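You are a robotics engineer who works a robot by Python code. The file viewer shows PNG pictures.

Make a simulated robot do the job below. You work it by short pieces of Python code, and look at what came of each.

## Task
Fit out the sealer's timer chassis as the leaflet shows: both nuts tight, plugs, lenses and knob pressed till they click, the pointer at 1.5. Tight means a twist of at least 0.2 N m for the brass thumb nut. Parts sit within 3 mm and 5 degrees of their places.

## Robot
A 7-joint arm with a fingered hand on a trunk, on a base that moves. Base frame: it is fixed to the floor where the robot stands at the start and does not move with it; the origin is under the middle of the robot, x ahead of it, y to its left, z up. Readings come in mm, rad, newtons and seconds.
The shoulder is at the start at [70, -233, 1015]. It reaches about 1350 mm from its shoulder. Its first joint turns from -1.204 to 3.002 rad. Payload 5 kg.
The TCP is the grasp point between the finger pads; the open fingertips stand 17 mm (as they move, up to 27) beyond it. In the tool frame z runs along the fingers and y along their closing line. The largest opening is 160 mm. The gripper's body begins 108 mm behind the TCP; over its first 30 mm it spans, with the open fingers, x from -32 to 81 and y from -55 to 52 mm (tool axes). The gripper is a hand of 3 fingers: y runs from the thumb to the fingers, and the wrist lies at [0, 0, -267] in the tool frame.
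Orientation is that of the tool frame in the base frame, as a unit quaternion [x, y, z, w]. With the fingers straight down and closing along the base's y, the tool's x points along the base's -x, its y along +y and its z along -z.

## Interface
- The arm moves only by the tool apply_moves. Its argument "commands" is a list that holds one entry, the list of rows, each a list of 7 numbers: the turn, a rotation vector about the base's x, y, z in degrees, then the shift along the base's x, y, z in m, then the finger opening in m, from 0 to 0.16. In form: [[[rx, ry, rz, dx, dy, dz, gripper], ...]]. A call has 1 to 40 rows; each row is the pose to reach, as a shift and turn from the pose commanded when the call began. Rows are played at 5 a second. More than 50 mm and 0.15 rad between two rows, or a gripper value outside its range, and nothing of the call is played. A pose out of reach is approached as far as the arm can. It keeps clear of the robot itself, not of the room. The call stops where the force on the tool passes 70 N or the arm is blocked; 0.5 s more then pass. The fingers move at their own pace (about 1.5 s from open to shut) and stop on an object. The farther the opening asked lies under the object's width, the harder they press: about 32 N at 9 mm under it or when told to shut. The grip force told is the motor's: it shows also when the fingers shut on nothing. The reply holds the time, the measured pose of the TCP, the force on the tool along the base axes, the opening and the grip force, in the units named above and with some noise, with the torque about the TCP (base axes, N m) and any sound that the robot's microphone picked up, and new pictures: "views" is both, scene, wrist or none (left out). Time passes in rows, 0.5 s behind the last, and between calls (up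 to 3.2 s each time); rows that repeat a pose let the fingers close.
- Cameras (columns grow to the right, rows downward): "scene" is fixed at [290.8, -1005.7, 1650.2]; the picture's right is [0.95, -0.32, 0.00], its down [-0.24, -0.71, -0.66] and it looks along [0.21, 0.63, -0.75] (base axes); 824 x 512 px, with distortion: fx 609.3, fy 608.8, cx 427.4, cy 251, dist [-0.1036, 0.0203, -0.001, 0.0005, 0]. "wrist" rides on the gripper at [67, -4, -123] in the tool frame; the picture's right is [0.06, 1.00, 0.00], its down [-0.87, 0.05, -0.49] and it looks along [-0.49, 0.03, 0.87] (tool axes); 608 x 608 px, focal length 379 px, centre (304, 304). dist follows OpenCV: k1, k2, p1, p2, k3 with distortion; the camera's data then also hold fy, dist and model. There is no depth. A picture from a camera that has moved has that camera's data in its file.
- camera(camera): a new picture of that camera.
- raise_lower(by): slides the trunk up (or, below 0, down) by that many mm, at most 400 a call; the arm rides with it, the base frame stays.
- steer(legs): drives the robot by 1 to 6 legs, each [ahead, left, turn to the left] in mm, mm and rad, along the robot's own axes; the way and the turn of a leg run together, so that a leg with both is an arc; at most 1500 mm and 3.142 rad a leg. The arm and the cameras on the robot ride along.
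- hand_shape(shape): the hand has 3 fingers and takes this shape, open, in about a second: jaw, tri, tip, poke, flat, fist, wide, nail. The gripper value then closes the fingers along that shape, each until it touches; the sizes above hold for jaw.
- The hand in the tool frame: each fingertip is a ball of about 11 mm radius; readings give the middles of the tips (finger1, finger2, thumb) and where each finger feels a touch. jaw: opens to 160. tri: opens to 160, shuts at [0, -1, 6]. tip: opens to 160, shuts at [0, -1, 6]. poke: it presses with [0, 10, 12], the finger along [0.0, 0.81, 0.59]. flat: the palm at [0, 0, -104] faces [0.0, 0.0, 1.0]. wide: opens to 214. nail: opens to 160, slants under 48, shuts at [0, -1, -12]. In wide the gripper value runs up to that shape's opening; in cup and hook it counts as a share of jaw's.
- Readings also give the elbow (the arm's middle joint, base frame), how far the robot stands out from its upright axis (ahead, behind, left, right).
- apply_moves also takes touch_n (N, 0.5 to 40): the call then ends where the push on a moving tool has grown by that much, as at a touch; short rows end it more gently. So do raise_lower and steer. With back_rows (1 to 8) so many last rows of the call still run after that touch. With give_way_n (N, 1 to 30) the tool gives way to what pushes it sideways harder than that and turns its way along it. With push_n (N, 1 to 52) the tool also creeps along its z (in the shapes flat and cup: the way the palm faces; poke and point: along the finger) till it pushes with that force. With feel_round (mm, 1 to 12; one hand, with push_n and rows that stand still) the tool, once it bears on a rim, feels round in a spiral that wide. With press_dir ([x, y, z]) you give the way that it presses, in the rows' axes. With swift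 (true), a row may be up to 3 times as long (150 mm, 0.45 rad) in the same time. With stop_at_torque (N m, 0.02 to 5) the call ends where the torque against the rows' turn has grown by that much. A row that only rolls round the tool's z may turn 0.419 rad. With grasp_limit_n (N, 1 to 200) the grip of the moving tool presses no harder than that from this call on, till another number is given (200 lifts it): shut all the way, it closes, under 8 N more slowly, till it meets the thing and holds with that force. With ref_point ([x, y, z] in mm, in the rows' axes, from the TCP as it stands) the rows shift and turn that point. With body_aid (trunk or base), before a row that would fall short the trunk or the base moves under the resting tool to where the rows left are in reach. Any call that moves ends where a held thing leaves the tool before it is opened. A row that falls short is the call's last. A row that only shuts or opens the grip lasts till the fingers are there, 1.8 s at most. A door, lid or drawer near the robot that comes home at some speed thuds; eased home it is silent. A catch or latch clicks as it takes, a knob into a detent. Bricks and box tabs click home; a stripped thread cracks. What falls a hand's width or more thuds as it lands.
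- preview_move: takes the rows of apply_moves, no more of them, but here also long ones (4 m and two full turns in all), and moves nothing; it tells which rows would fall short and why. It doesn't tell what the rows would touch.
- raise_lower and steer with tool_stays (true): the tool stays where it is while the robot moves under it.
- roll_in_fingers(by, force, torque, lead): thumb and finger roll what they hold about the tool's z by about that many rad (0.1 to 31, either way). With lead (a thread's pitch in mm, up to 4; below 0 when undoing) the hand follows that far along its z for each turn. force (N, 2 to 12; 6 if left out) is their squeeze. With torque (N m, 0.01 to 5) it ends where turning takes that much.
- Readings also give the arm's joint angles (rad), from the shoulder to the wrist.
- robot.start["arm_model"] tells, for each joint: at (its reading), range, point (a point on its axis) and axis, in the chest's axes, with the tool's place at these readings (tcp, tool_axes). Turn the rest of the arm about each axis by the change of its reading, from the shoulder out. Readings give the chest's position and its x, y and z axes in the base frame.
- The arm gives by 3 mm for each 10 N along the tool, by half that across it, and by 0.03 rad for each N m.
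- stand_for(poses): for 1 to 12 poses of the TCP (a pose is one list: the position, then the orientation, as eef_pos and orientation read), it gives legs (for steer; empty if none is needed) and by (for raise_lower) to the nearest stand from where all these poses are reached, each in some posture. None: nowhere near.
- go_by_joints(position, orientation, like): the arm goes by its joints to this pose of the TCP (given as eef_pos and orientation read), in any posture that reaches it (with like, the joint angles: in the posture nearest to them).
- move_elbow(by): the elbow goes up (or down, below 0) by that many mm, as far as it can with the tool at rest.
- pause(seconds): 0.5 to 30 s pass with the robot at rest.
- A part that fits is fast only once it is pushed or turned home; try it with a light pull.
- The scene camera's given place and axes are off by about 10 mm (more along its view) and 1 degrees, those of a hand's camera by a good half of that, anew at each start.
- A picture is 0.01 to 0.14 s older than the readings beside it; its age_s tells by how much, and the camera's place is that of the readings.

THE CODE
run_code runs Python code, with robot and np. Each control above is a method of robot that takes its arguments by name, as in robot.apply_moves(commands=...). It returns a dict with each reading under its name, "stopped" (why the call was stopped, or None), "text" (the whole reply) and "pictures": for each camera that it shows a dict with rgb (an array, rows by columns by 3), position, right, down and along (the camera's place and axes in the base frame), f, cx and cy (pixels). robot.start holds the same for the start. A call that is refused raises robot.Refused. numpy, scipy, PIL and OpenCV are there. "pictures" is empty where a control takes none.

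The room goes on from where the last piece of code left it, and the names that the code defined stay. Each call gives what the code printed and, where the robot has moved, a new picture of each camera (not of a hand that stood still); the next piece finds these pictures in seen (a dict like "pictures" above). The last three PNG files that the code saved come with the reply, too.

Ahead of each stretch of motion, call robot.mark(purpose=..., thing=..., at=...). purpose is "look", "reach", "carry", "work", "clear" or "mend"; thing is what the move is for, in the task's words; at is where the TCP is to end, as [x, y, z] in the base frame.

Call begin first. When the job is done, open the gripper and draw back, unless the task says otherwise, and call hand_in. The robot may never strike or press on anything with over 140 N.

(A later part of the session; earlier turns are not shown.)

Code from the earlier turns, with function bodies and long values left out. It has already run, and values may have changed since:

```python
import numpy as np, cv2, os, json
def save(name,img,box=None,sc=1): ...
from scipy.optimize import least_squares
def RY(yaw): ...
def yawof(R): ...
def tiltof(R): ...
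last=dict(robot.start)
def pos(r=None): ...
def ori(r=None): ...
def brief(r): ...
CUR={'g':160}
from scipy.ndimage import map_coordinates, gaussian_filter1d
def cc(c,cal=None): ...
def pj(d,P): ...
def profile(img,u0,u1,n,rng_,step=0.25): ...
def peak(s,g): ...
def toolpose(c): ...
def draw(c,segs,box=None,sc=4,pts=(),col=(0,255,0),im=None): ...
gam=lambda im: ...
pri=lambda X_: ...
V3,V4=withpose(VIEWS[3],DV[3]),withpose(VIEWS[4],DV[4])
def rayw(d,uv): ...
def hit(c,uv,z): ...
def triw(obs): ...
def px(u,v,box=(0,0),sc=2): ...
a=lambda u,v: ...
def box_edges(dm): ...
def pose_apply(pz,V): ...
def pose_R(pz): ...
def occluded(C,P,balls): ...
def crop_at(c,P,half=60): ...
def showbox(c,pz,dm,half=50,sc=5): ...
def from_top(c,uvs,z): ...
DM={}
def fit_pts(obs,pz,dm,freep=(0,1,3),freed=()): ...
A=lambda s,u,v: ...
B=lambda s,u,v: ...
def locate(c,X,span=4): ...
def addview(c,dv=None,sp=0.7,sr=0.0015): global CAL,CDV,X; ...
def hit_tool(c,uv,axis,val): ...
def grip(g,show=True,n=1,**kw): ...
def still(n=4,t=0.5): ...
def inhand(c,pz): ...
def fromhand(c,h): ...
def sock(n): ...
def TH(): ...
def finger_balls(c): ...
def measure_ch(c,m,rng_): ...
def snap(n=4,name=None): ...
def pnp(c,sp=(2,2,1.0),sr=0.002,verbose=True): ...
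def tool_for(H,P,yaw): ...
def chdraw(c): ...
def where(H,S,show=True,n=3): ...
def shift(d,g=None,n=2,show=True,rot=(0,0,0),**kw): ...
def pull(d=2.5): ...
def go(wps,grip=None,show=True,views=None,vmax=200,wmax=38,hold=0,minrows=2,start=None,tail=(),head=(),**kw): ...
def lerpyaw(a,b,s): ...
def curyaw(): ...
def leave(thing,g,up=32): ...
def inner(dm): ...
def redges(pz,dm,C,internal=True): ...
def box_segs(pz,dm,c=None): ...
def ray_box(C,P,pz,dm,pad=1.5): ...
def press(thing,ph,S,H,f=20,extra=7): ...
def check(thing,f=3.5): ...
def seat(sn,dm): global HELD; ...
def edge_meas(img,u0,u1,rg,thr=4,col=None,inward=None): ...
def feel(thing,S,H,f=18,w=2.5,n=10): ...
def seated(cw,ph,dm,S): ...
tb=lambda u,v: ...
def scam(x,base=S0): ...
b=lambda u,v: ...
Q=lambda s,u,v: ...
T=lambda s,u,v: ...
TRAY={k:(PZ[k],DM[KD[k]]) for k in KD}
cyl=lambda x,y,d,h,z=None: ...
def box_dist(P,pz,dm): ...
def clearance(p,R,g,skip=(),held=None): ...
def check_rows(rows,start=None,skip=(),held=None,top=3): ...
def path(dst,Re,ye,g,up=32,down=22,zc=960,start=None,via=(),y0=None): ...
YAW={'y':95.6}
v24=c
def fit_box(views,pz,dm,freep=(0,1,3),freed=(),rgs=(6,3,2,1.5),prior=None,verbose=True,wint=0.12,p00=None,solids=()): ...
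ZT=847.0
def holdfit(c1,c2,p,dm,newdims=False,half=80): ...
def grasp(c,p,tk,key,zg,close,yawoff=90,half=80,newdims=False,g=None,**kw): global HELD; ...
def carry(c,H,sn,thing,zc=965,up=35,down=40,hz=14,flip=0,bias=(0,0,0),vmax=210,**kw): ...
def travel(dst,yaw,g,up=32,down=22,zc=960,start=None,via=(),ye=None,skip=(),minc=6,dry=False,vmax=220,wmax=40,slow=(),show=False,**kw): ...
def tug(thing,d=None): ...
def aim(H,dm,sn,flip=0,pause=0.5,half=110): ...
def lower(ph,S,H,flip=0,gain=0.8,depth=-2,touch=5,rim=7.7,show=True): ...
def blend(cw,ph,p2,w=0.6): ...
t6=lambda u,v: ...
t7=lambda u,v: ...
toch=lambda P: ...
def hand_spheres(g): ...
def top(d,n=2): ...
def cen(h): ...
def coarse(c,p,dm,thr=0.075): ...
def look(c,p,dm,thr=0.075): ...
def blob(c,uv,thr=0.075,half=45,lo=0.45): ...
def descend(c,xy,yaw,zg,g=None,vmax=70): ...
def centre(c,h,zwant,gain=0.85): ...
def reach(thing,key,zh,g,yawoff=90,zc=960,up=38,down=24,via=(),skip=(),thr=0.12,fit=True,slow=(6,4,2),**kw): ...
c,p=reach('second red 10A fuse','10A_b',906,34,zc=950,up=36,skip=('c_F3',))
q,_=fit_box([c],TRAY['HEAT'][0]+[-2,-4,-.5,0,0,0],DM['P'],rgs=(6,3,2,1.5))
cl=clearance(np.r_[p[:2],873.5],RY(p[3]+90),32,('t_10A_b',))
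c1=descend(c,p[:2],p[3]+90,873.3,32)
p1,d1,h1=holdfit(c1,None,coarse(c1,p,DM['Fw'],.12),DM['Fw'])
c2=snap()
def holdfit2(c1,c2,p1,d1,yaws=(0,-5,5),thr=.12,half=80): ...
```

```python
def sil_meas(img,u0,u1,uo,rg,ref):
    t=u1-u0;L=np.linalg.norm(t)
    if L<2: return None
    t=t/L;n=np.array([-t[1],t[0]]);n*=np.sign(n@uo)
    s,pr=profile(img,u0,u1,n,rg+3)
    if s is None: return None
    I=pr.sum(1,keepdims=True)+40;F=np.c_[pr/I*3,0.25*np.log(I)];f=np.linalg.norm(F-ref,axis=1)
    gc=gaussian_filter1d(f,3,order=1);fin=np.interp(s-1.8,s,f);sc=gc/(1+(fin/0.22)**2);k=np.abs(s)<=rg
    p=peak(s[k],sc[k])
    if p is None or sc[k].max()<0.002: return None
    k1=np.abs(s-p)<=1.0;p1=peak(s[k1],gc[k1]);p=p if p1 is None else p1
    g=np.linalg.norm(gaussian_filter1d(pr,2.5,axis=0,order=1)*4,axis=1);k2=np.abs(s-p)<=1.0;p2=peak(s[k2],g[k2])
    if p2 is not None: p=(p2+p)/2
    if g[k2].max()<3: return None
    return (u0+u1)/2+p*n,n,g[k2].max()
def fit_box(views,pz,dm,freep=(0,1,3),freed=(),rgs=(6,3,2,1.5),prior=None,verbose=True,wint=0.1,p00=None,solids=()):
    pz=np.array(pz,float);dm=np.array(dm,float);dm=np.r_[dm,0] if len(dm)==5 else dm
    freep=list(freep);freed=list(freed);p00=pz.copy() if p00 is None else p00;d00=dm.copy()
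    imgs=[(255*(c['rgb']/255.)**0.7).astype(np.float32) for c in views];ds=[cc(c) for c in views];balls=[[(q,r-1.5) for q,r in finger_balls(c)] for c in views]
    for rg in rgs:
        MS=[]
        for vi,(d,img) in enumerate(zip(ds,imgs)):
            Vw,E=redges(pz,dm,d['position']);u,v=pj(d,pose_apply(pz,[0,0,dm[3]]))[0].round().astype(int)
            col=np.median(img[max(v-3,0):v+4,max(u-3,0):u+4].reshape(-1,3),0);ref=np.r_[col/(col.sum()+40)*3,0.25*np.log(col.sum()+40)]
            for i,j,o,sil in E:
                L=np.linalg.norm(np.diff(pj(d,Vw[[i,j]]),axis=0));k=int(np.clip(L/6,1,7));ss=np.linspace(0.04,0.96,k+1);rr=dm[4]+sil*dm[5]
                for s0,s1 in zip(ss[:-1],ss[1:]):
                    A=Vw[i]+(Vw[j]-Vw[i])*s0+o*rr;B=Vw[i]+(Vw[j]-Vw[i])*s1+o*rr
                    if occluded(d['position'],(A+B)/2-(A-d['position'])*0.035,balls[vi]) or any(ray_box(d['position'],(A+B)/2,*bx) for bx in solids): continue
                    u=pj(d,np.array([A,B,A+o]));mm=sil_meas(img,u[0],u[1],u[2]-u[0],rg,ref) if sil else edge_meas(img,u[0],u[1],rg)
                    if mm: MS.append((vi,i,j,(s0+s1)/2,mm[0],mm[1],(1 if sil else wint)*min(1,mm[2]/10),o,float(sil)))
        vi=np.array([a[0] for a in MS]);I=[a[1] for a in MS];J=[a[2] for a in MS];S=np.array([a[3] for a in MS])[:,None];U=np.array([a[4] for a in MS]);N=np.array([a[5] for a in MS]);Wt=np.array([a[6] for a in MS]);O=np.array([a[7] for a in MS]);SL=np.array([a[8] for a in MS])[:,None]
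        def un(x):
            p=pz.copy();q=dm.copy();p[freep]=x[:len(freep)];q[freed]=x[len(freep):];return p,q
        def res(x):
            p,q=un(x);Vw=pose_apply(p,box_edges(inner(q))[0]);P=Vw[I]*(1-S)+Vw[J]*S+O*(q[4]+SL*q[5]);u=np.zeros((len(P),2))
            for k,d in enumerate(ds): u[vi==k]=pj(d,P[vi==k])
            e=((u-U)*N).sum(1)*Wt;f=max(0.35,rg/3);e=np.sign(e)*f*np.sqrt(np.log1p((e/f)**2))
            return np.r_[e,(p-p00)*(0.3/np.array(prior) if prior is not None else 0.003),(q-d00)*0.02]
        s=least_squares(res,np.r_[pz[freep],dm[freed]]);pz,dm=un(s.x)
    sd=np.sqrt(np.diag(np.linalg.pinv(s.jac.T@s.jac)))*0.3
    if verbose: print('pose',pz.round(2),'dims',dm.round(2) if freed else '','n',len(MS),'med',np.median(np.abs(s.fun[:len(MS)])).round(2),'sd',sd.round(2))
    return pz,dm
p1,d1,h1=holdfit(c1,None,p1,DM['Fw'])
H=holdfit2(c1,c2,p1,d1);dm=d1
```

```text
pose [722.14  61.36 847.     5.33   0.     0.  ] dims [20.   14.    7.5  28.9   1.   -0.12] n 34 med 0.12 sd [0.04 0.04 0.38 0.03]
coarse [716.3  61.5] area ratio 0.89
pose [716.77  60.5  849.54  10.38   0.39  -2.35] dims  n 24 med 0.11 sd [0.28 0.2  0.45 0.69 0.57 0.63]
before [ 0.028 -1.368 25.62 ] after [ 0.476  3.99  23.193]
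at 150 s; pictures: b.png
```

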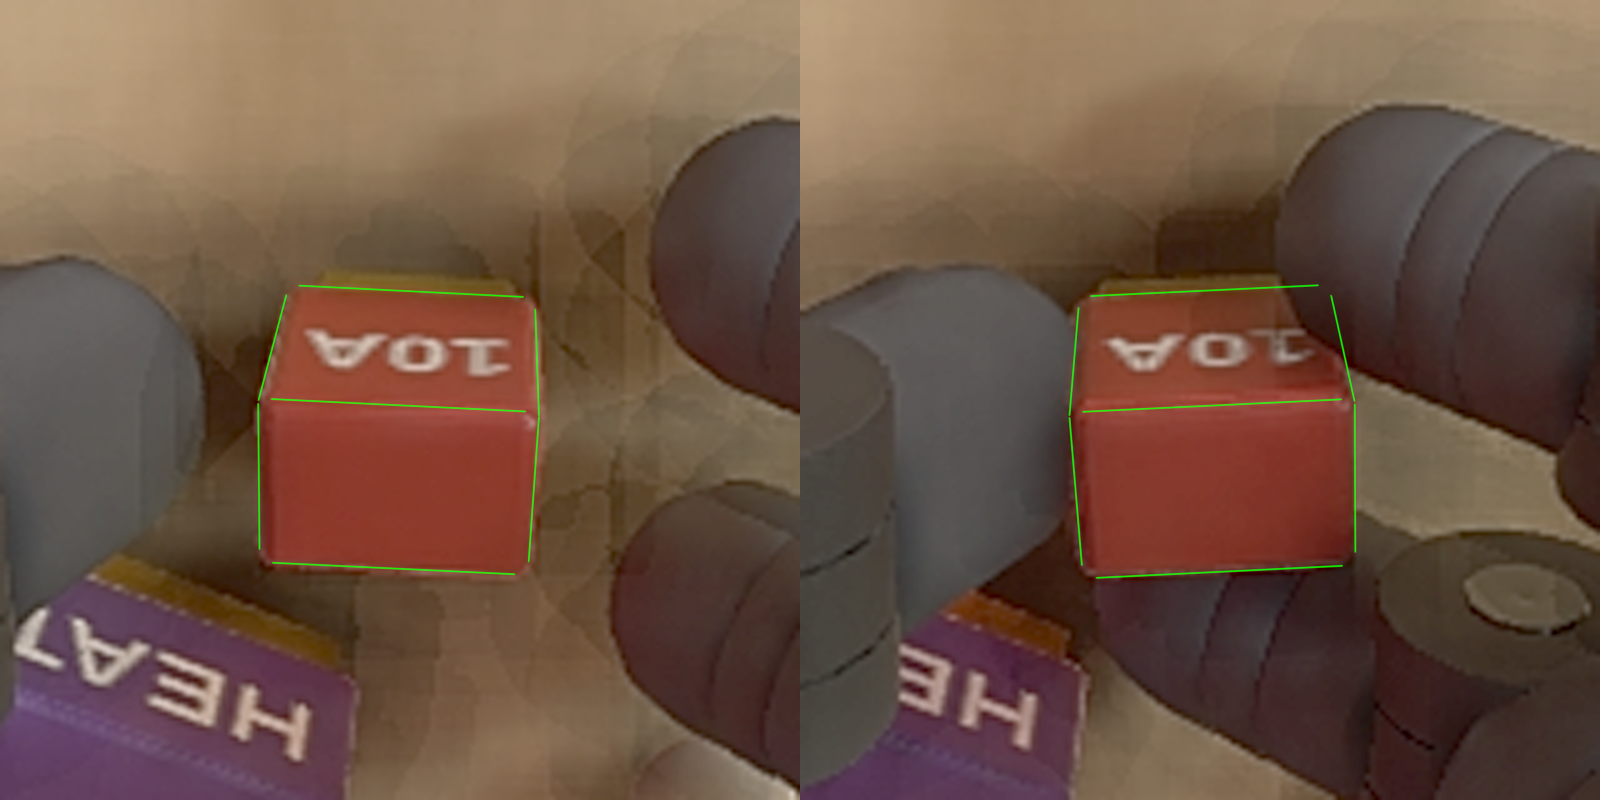

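```python
HELD=(H,dm[:4]);TRAY.pop('10A_b')
r=carry(c2,H,'F1','second red 10A fuse',zc=935,up=32,down=30,hz=17,flip=-90,slow=(6,4,3,2),minc=3,via=[(520,-190)])
cw,ph,p2=aim(H,dm,'F1',flip=-90,half=90)
print(last['fingertips'],last['grip_force'])
```

```text
22 rows [('t_HEAT', 11.5), ('t_sp2', 17.0), ('c_coil', 21.1)] every row is in reach
pnp n 17 dv [ 0.008 -0.027  0.042  0.464 -0.403 -1.475] sd [0.096 0.111 0.222] med px 0.11
   off [ 1.431  0.72  15.874] yaw -0.01 tilt [-0.053 -0.201] | refit differs by [-0.057  0.218  0.25   0.321  0.2    0.206] rd [ 475.1 -323.8  892.3]
[[15.0, 19.1, 6.1], [-14.6, 6.5, 5.3], [0.8, -14.6, 4.8]] 7.3
at 155 s; pictures: scene, wrist, a.png
```

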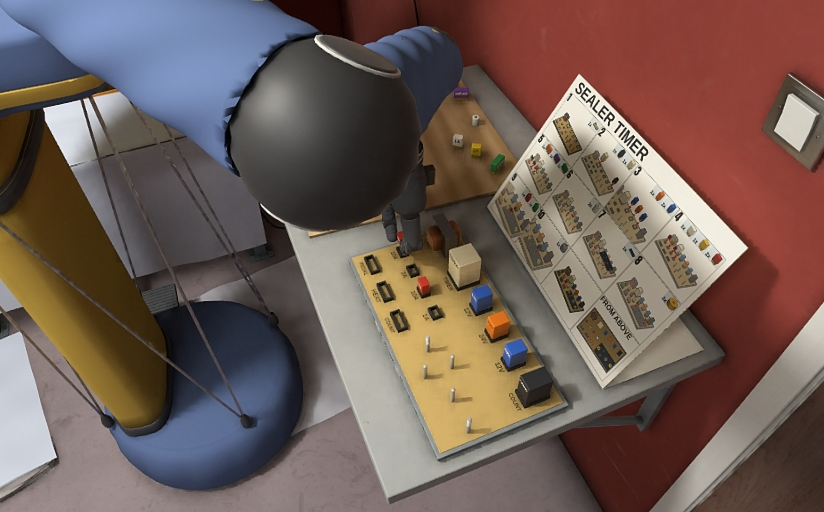

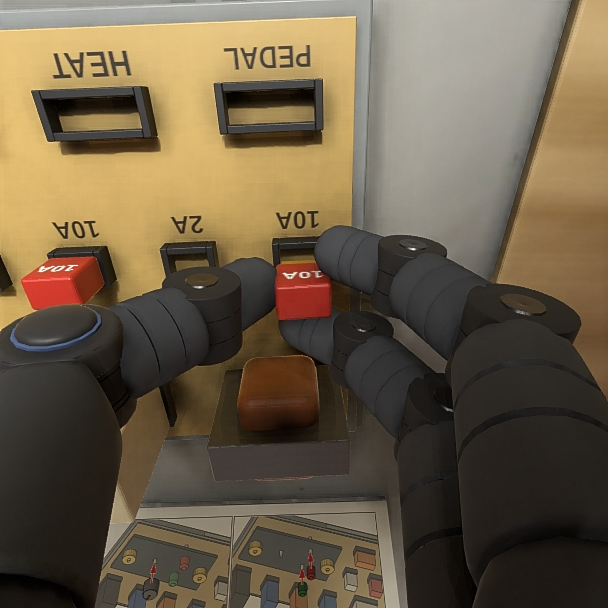

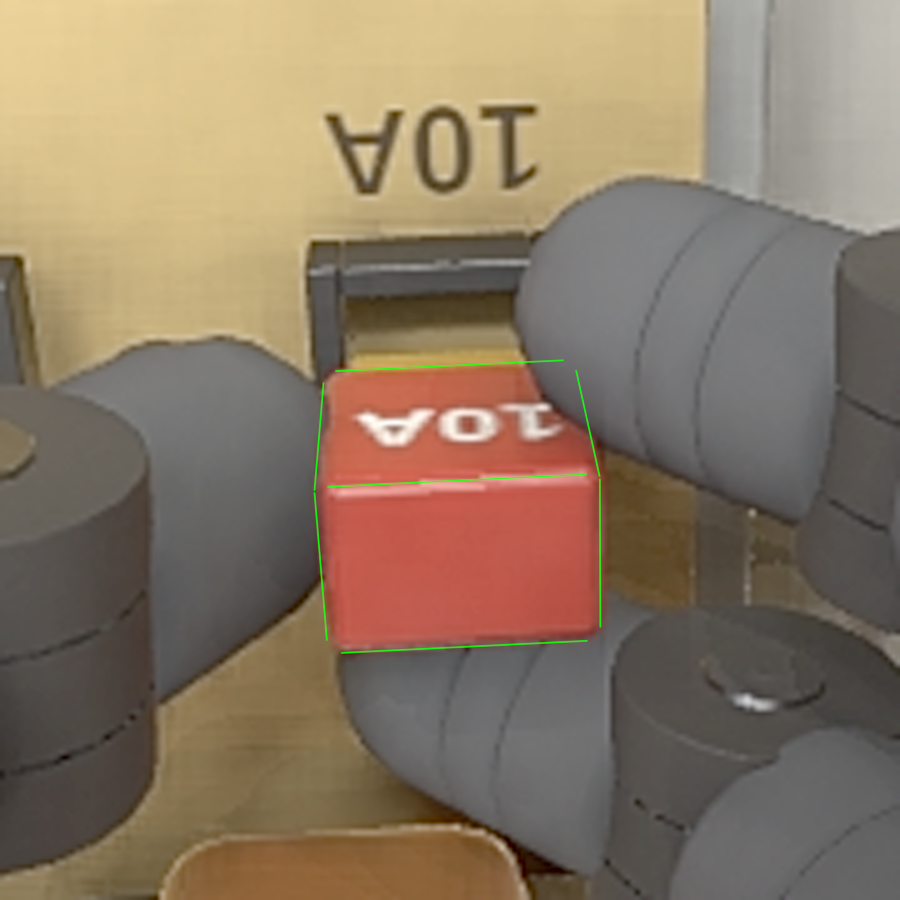

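```python
H,ph=blend(cw,ph,p2,0.5)
S=sock('F1')
cw,ph=lower(ph,S,H,flip=-90,touch=3,gain=0.75)
save('b.png',showbox(cw,ph,dm,70,7))
if ph[2]-S[2]<6.6:
    r,cw,ph=press('10A fuse',ph,S,H,f=15,extra=5);p=seated(cw,ph,dm,S)
```

```text
lower: asked [-1.05 -0.62] [-0.8, 1.4, -0.6] None stopped in row 7: 
pnp n 15 dv [ 0.012  0.021 -0.053 -1.758  0.97  -0.796] sd [0.087 0.101 0.222] med px 0.11
   off [-0.474 -0.449  7.167] yaw -89.87 tilt [ 0.07  -0.029] | cam [ 475.272 -325.648  883.582] rd [ 472.7 -324.9  883.9]
at 157 s; pictures: scene, wrist, b.png
```

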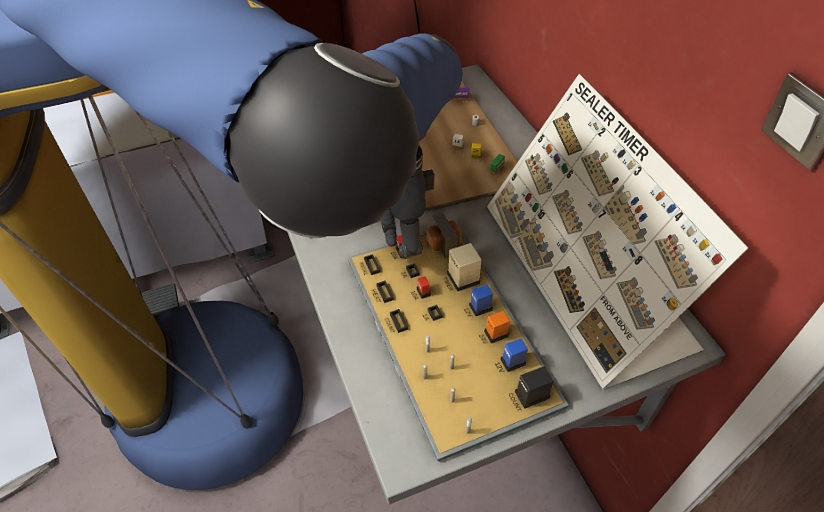

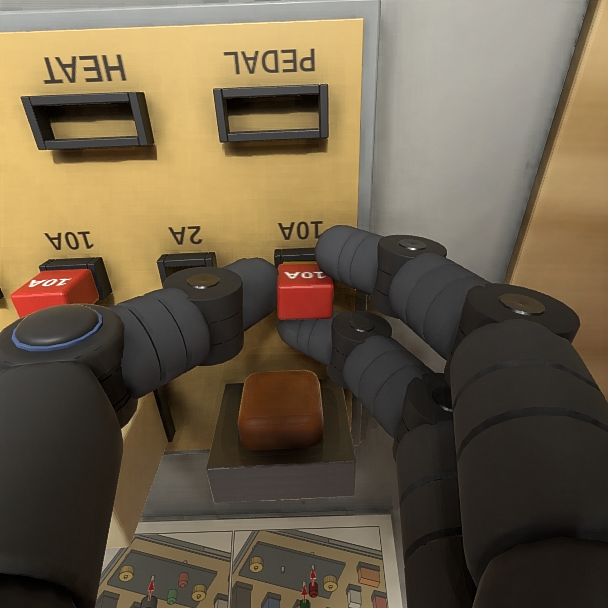

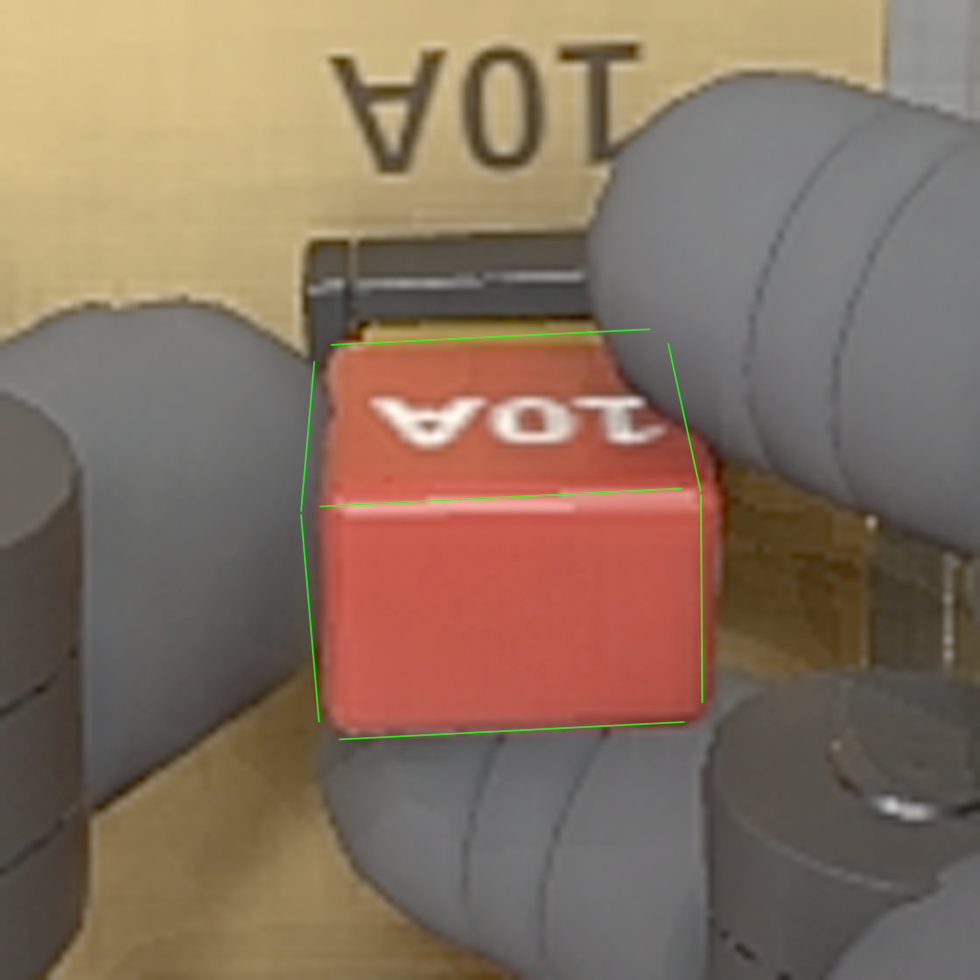

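```python
p2,_=fit_box([cw],ph+[0,.7,0,0,0,0],dm,freep=(0,1,2,3,4,5),rgs=(3,2,1.5),prior=[1,1,.4,3,1,1]);print(p2[:3]-S,last['fingertips'],last['grip_force'])
H=inhand(cw,p2)
r,cw,ph=feel('10A fuse',S,H,f=12,w=1.5)
p=seated(cw,ph,dm,S)
```

```text
pose [ 473.01 -318.73  860.49  -87.15    1.38    0.66] dims  n 31 med 0.13 sd [0.14 0.26 0.3  0.55 0.38 0.56]
[-0.275  0.543  7.767] [[15.4, 19.4, 6.8], [-14.5, 5.7, 4.9], [-0.3, -13.6, 3.9]] 9.0
feel: 16.9 s [0.7, -1.3, 3.8] [-0.3, -0.3, -3.5] None None 6.3
pnp n 16 dv [-0.008  0.028 -0.167 -0.898 -0.047 -0.071] sd [0.078 0.095 0.211] med px 0.16
   off [-0.773  0.106  3.013] yaw -89.79 tilt [ 1.506 -0.24 ] | cam [ 473.989 -324.708  878.194] rd [ 473.2 -325.3  878.4]
   by picture [-0.016  0.818  4.815] [-87.238   1.16   -1.387]
at 174 s; pictures: scene, wrist, a.png
```

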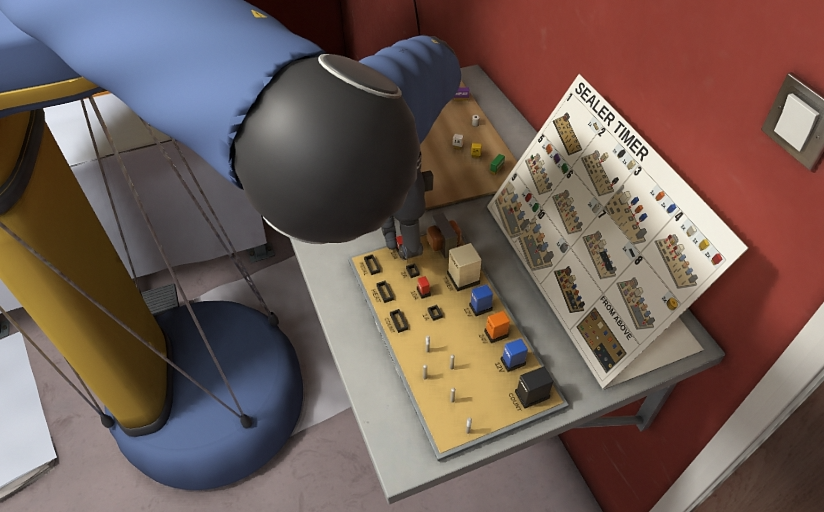

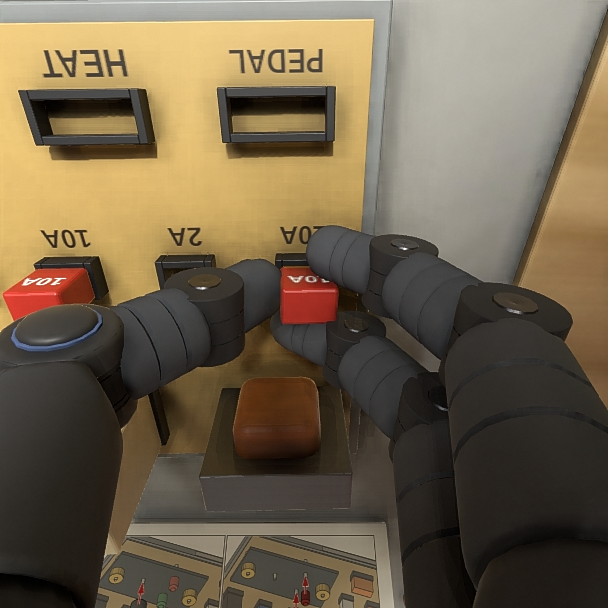

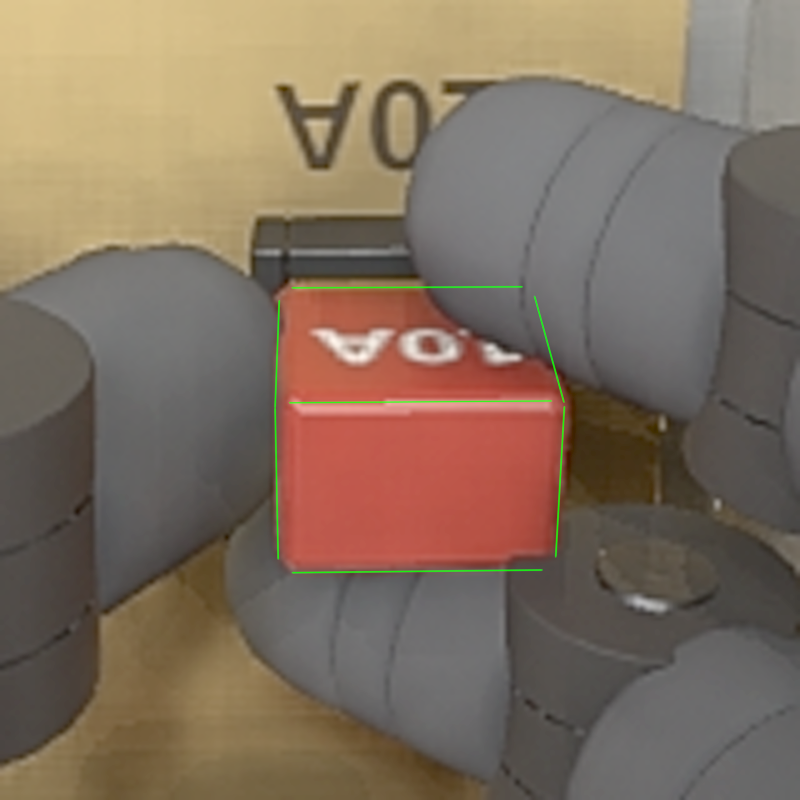

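```python
print(brief(r))
H=inhand(cw,p)
r,cw,ph=press('10A fuse',p,S,H,f=13,extra=4.5);print(brief(r));p=seated(cw,ph+[0,0,2,0,0,0],dm,S)
```

```text
clock: 173.6 | eef_pos: [473.2, -325.3, 878.4] | contact_force: [0.7, -1.3, 3.8] | mean force: [-0.29, -1.72, 5.45] | torque: [-0.06, 0.01, 0.08] | grip_width: 6.3 | grip_force: 10.6 | shape: tip | fingertips: [[15.2, 16.1, 6.3], [-15.1, 3.8, 4.4], [0.4, -14.2, 2.8]] | touch: [[7.4, 16.0, 5.4], [-7.1, 4.4, 5.5], [-0.1, -2.6, 3.9]] | joint angles: [1.326, 0.955, -1.923, 2.07, -1.127, -0.367, 0.993] | joints allow a turn about the tool's z of: [1.92, -4.014] | the tool went since the first touch: [-0.3, -0.3, -3.5] | stops so far: 1 | yaw 0.23 tilt [-0.69   1.259]
press: [0.1, -0.6, 2.7] None stopped in row 4: the force on the tool changed by as much as was asked; the commanded pose now lies on the row's line, as far along as the tool got 6.5
pnp n 16 dv [-0.013  0.009 -0.011 -0.341 -0.177 -1.192] sd [0.078 0.093 0.21 ] med px 0.15
   off [0.222 0.38  4.637] yaw -91.3 tilt [ 1.097 -1.184] | cam [ 473.703 -325.09   879.114] rd [ 473.4 -325.7  878.2]
clock: 174.8 | eef_pos: [473.4, -325.7, 878.2] | contact_force: [0.1, -0.6, 2.7] | torque: [0.02, -0.01, 0.09] | grip_width: 6.5 | grip_force: 11.3 | shape: tip | fingertips: [[15.2, 16.1, 6.3], [-15.6, 3.5, 4.2], [0.4, -14.2, 2.8]] | touch: [[6.1, 16.4, 5.4], [-7.1, 5.6, 4.8], [0.0, -3.4, 4.6]] | joint angles: [1.325, 0.956, -1.92, 2.068, -1.129, -0.365, 0.99] | joints allow a turn about the tool's z of: [1.92, -4.014] | stops so far: 1 | stopped in row 4: the force on the tool changed by as much as was asked; the commanded pose now lies on the row's line, as far along as the tool got | yaw 0.23 tilt [-0.69   1.259]
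   by picture [-0.373  0.549  6.562] [-88.321   2.271  -1.933]
at 175 s; pictures: scene, wrist, a.png
```

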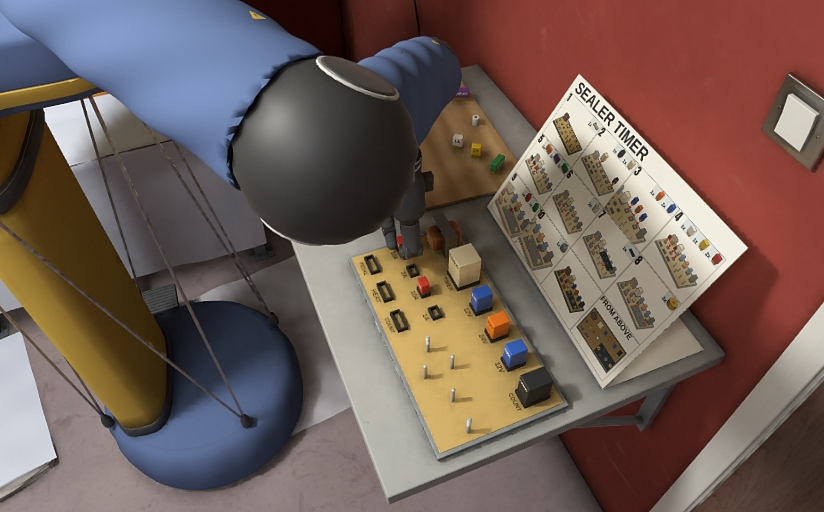

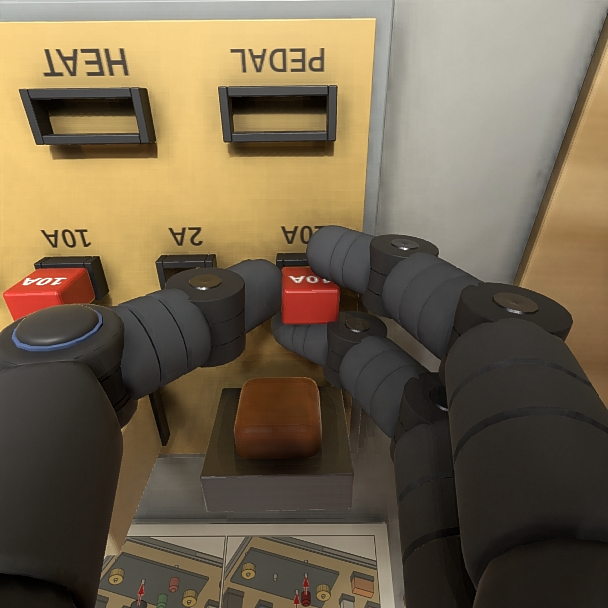

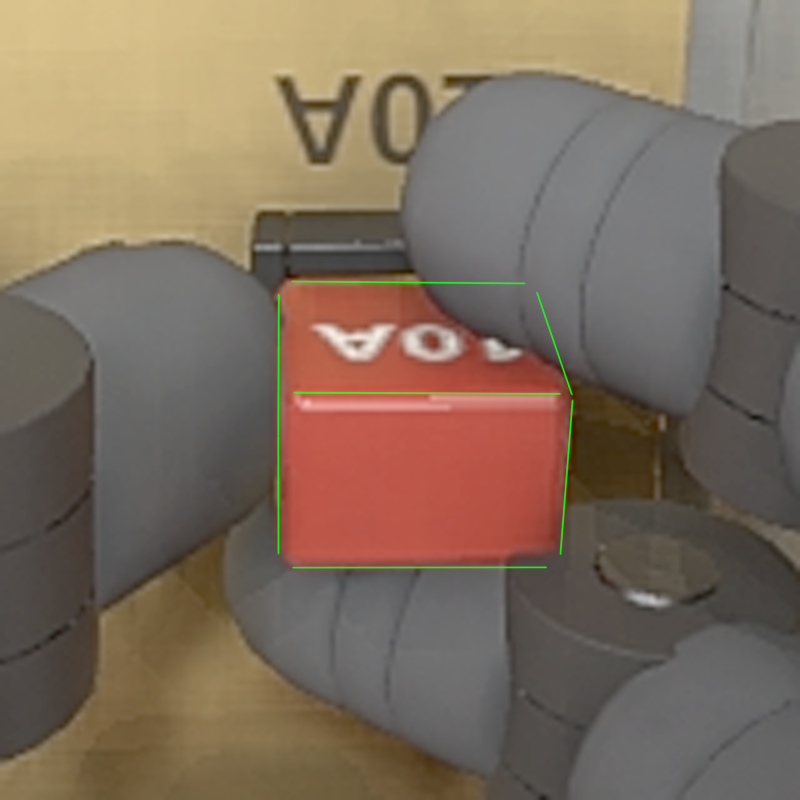

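```python
robot.mark(purpose='mend',thing='second 10A fuse, not yet clicked',at=[float(v) for v in pos()])
r=grip(32,n=1)
HELD=None
c=snap(8);cw,dv=pnp(c)
p,_=fit_box([cw],np.r_[S+[0,.5,1.5],TH()-90,0,0],dm,freep=(0,1,2,3,4,5),rgs=(4,3,2,1.5),prior=[2,2,3,3,3,3]);print(p[:3]-S)
save('a.png',np.hstack([showbox(cw,p,dm,55,7),showbox(cw,np.r_[S,TH()-90,0,0],dm,55,7)]))
p3,_=fit_box([cw],np.r_[sock('F3'),TH()-90,0,0],dm,freep=(0,1,2),rgs=(3,2,1.5));print(p3[:3]-sock('F3'))
```

```text
clock: 176.1 | eef_pos: [474.2, -323.5, 877.2] | contact_force: [-0.3, 3.8, 0.9] | mean force: [-0.35, -0.51, 1.82] | torque: [0.02, -0.01, 0.05] | grip_width: 33.3 | grip_force: 0.0 | shape: tip | fingertips: [[14.9, 26.6, 6.6], [-15.2, 29.2, 6.4], [-0.4, -25.7, 4.0]] | touch: [-, -, [-7.3, -32.0, 14.7]] | joint angles: [1.323, 0.955, -1.92, 2.068, -1.127, -0.365, 0.991] | joints allow a turn about the tool's z of: [1.92, -4.014] | stops so far: 1 | yaw 0.00 tilt [-0.687  1.26 ]
pnp n 18 dv [-0.008  0.007  0.031 -0.735  0.403 -0.337] sd [0.073 0.081 0.182] med px 0.17
pose [ 473.47 -317.11  859.97  -83.74    4.47   -0.08] dims  n 15 med 0.15 sd [0.42 0.23 0.69 0.66 1.42 0.54]
[0.189 2.162 7.25 ]
pose [ 484.78 -421.83  842.56  -85.89    0.      0.  ] dims  n 21 med 0.23 sd [0.55 0.8  1.28]
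[  4.591  -6.612 -10.157]
at 176 s; pictures: scene, wrist, a.png
```

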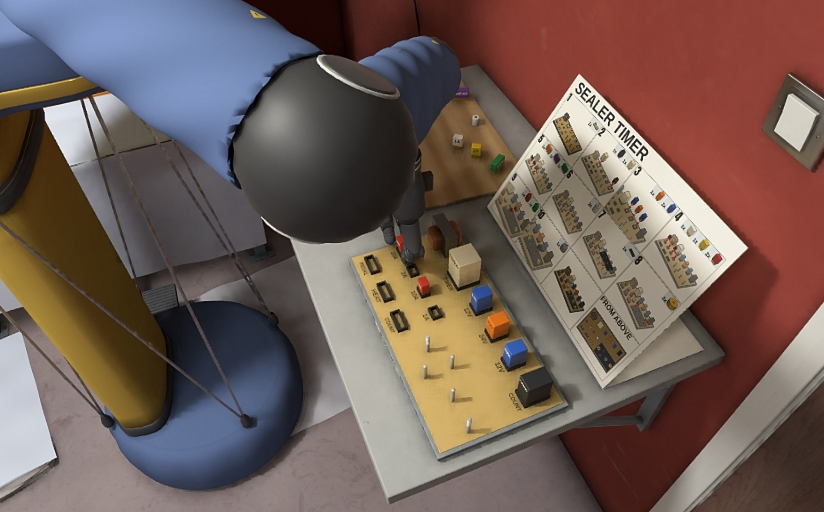

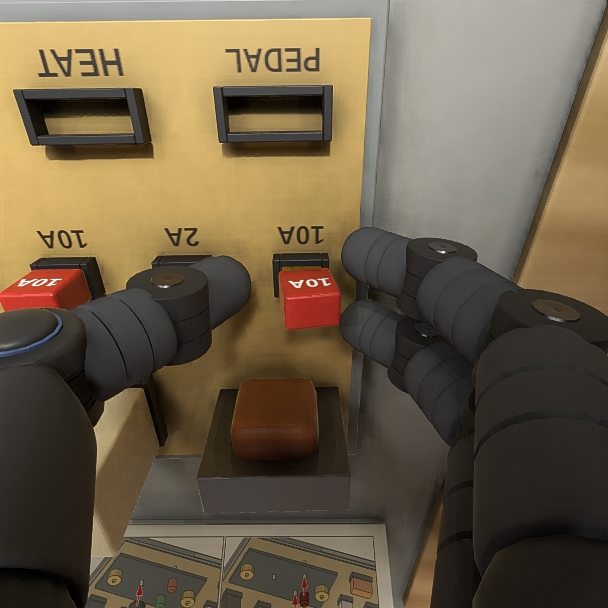

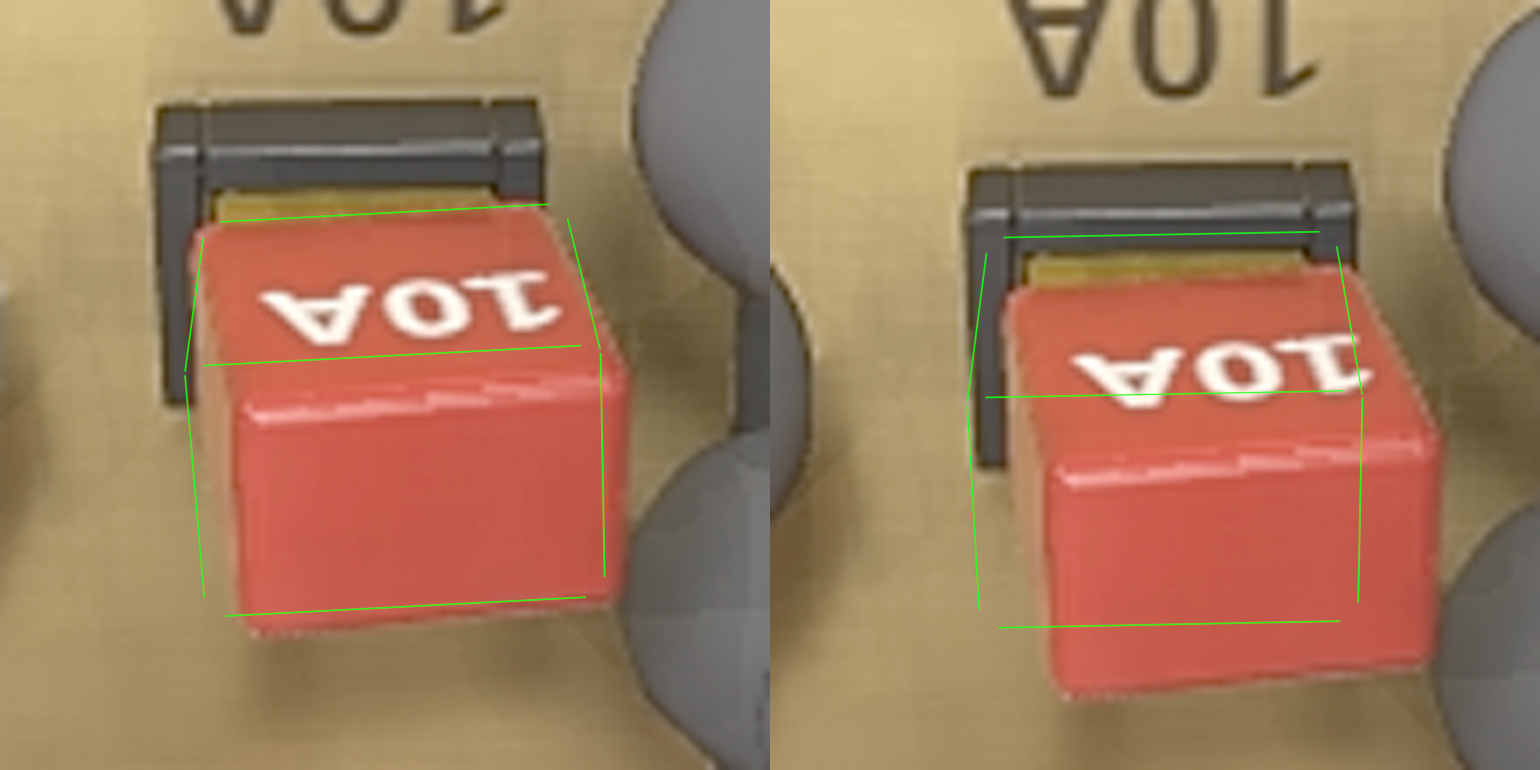

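```python
bx=crop_at(cw,p[:3]+[0,0,dm[3]/2],55);F=lambda s,u,v:(cw,s,px(u,v,bx[:2],7))
# part x points to the thumb (-y), part y to the back (+x)
q,_=fit_pts([F((1,-1,1),240,412),F((-1,-1,1),630,372),F((-1,1,1),620,602),F((1,1,1),243,640),F((1,-1,0),193,226),F((-1,-1,0),548,201)],np.r_[S+[0,0,4],TH()-90,0,0],dm[:4],freep=(0,1,2,3,4,5))
q,_=fit_box([cw],q,dm,freep=(0,1,2,3,4,5),rgs=(2,1.5),prior=[1,1,1.5,3,3,3])
print('foot',q[:3]-S,'axis',pose_R(q).apply([0,0,1]),'top',pose_apply(q,[0,0,28.9])-S)
for sx in(-1,1): print(pose_apply(q,[[sx*8,-5,0],[sx*8,5,0]])-S)
save('a.png',showbox(cw,q,dm,55,8));print(toolpose(cw)[0]-S)
```

```text
pts [ 475.181 -318.923  854.244  -85.597   -1.926   -7.721] [20.  14.   7.5 28.9] 0.71
pose [ 474.41 -319.21  854.03  -86.42   -5.01   -9.24] dims  n 34 med 0.14 sd [0.2  0.19 0.61 0.57 0.69 0.65]
foot [1.133 0.06  1.306] axis [0.077 0.165 0.983] top [ 3.364  4.834 29.722]
[[-4.335  7.7    0.452]
 [ 5.616  8.181 -0.41 ]]
[[-3.35  -8.061  3.023]
 [ 6.601 -7.58   2.16 ]]
[ 0.026 -4.521 24.49 ]
at 176 s; pictures: a.png
```

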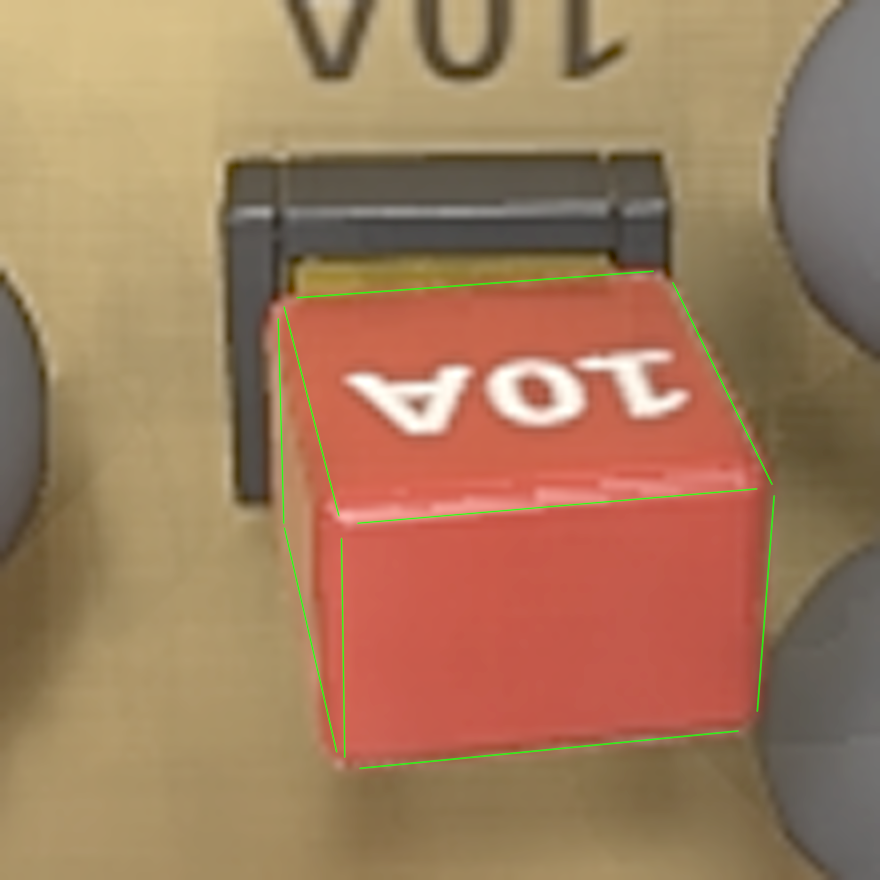

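```python
import inspect
print(pos(), yawof(ori()), tiltof(ori()), CUR, YAW)
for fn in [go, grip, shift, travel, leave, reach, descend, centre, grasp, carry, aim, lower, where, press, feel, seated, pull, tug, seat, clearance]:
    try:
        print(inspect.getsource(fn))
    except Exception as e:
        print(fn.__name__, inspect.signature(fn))
```

```text
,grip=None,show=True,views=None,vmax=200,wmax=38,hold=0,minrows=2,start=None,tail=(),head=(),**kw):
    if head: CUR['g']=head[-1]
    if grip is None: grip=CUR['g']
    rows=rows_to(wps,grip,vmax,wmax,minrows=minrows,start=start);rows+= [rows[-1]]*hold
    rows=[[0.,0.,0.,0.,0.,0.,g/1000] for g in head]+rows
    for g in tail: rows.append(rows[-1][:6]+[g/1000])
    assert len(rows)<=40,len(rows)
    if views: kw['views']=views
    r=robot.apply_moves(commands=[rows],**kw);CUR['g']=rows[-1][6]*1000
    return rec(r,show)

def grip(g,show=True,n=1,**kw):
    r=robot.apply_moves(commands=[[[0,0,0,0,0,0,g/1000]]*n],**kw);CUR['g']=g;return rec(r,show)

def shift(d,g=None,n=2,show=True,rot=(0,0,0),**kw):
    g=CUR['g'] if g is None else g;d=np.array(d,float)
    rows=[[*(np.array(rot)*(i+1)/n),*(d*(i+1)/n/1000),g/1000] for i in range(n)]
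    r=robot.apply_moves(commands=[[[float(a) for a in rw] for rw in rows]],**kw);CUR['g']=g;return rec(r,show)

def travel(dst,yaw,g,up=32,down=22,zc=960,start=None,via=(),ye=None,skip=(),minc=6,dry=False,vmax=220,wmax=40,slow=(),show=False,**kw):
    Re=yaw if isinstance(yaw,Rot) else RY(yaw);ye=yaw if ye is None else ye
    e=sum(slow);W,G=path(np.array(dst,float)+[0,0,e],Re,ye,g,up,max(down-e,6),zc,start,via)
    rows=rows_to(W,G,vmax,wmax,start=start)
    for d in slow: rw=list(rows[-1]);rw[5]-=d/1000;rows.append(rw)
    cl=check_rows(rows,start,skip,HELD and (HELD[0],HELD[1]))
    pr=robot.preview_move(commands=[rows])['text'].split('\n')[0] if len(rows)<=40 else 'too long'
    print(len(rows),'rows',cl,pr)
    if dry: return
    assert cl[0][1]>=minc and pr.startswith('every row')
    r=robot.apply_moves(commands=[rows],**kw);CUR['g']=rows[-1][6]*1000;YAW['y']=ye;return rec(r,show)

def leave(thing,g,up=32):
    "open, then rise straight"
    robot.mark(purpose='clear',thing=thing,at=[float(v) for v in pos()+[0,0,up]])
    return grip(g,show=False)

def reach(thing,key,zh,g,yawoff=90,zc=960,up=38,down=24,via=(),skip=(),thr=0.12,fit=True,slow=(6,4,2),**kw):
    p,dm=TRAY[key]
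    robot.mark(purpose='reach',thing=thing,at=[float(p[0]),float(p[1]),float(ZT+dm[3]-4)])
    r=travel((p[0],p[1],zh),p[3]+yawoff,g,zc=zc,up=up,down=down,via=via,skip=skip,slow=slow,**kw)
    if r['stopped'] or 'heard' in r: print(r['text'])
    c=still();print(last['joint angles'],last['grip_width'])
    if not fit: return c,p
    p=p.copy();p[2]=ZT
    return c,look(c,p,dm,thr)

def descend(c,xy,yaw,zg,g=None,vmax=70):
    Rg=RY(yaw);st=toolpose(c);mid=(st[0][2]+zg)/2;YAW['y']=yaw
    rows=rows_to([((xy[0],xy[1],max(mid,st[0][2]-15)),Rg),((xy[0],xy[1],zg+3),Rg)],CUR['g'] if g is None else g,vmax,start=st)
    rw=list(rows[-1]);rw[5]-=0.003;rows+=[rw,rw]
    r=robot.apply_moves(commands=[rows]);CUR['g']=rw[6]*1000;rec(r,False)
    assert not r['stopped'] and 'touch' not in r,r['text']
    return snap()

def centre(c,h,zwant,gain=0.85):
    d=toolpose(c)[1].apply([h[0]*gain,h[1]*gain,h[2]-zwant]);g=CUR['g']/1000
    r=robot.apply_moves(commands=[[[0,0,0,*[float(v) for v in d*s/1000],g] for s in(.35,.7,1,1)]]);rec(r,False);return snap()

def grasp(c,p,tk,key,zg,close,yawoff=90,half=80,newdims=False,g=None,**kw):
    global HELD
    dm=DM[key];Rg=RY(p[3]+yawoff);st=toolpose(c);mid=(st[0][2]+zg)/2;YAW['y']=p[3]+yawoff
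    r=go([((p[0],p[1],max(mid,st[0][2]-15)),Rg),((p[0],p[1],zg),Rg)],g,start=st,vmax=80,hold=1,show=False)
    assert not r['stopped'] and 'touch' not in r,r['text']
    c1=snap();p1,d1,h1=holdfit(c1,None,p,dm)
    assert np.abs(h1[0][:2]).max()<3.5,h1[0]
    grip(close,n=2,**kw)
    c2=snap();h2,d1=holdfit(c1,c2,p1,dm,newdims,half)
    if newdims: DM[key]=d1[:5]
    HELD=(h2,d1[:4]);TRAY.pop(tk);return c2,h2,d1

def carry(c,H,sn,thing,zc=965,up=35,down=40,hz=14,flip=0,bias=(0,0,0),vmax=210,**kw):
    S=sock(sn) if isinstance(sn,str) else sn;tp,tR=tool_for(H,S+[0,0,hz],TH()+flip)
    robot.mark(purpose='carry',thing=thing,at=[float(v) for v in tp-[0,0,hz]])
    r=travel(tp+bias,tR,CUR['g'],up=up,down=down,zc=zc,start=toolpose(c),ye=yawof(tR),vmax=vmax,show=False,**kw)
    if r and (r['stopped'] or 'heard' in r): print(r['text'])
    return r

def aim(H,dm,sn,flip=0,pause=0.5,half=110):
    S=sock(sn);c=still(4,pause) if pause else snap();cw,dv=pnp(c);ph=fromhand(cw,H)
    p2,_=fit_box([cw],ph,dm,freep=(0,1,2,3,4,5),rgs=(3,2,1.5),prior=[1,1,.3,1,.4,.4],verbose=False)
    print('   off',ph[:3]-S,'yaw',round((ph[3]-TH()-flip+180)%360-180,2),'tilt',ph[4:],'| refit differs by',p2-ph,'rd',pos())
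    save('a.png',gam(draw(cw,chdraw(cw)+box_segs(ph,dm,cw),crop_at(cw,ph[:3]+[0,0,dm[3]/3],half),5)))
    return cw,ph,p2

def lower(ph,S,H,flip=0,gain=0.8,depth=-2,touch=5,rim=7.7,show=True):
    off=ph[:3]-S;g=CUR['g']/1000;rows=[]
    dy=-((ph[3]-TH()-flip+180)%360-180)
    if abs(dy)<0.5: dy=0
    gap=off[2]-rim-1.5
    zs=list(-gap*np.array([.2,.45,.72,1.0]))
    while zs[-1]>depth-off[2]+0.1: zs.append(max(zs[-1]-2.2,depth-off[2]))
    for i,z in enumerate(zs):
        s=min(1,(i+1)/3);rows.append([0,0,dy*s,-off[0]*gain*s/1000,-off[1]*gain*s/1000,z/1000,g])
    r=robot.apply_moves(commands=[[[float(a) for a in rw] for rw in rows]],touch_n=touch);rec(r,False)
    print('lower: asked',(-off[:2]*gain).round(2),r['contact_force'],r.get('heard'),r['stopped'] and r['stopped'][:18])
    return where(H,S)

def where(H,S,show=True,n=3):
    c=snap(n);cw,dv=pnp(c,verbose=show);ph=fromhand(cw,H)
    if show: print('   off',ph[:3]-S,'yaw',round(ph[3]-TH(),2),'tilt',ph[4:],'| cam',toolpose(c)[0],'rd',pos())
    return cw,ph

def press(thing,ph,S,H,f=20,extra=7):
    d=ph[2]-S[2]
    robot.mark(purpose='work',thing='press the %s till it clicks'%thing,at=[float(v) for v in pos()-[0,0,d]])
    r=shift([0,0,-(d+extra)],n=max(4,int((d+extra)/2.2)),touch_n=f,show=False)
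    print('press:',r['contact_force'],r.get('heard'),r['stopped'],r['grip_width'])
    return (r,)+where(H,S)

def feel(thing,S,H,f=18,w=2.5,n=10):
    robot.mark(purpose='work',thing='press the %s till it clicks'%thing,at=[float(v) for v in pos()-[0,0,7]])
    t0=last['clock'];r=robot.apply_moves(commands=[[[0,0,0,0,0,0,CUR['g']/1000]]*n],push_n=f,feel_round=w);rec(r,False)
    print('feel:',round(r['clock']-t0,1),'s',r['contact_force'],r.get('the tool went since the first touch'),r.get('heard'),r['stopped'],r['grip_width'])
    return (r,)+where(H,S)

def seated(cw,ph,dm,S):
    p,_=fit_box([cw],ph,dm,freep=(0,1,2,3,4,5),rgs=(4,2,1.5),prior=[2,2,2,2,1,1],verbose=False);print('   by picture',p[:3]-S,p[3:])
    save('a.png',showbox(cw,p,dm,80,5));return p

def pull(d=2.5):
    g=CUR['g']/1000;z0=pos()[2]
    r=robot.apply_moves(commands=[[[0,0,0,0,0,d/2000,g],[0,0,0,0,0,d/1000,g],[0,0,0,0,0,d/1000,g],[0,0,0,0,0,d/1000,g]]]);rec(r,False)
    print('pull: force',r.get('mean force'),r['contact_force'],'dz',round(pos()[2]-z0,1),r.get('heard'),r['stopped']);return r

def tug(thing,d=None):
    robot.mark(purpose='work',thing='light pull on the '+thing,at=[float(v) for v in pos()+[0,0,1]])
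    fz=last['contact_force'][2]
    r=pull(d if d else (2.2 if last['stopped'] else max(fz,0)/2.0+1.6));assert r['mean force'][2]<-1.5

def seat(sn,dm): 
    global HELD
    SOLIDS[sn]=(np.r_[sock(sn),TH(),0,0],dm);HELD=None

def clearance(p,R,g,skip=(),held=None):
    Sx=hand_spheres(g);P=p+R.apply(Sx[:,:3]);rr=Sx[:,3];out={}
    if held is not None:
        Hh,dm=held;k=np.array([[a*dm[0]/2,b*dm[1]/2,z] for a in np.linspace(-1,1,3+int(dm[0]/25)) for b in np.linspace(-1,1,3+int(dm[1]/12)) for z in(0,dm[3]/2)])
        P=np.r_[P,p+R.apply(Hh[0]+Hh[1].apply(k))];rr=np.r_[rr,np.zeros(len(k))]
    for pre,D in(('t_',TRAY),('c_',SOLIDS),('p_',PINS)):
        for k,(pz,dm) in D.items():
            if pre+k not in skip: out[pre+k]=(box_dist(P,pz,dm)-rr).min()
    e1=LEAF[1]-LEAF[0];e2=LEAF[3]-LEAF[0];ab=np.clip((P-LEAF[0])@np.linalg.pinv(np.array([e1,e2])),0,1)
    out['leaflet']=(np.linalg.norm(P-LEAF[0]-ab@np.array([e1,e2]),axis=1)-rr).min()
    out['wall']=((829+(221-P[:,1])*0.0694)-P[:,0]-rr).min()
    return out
at 176 s; pictures: none, as the robot has not moved
```

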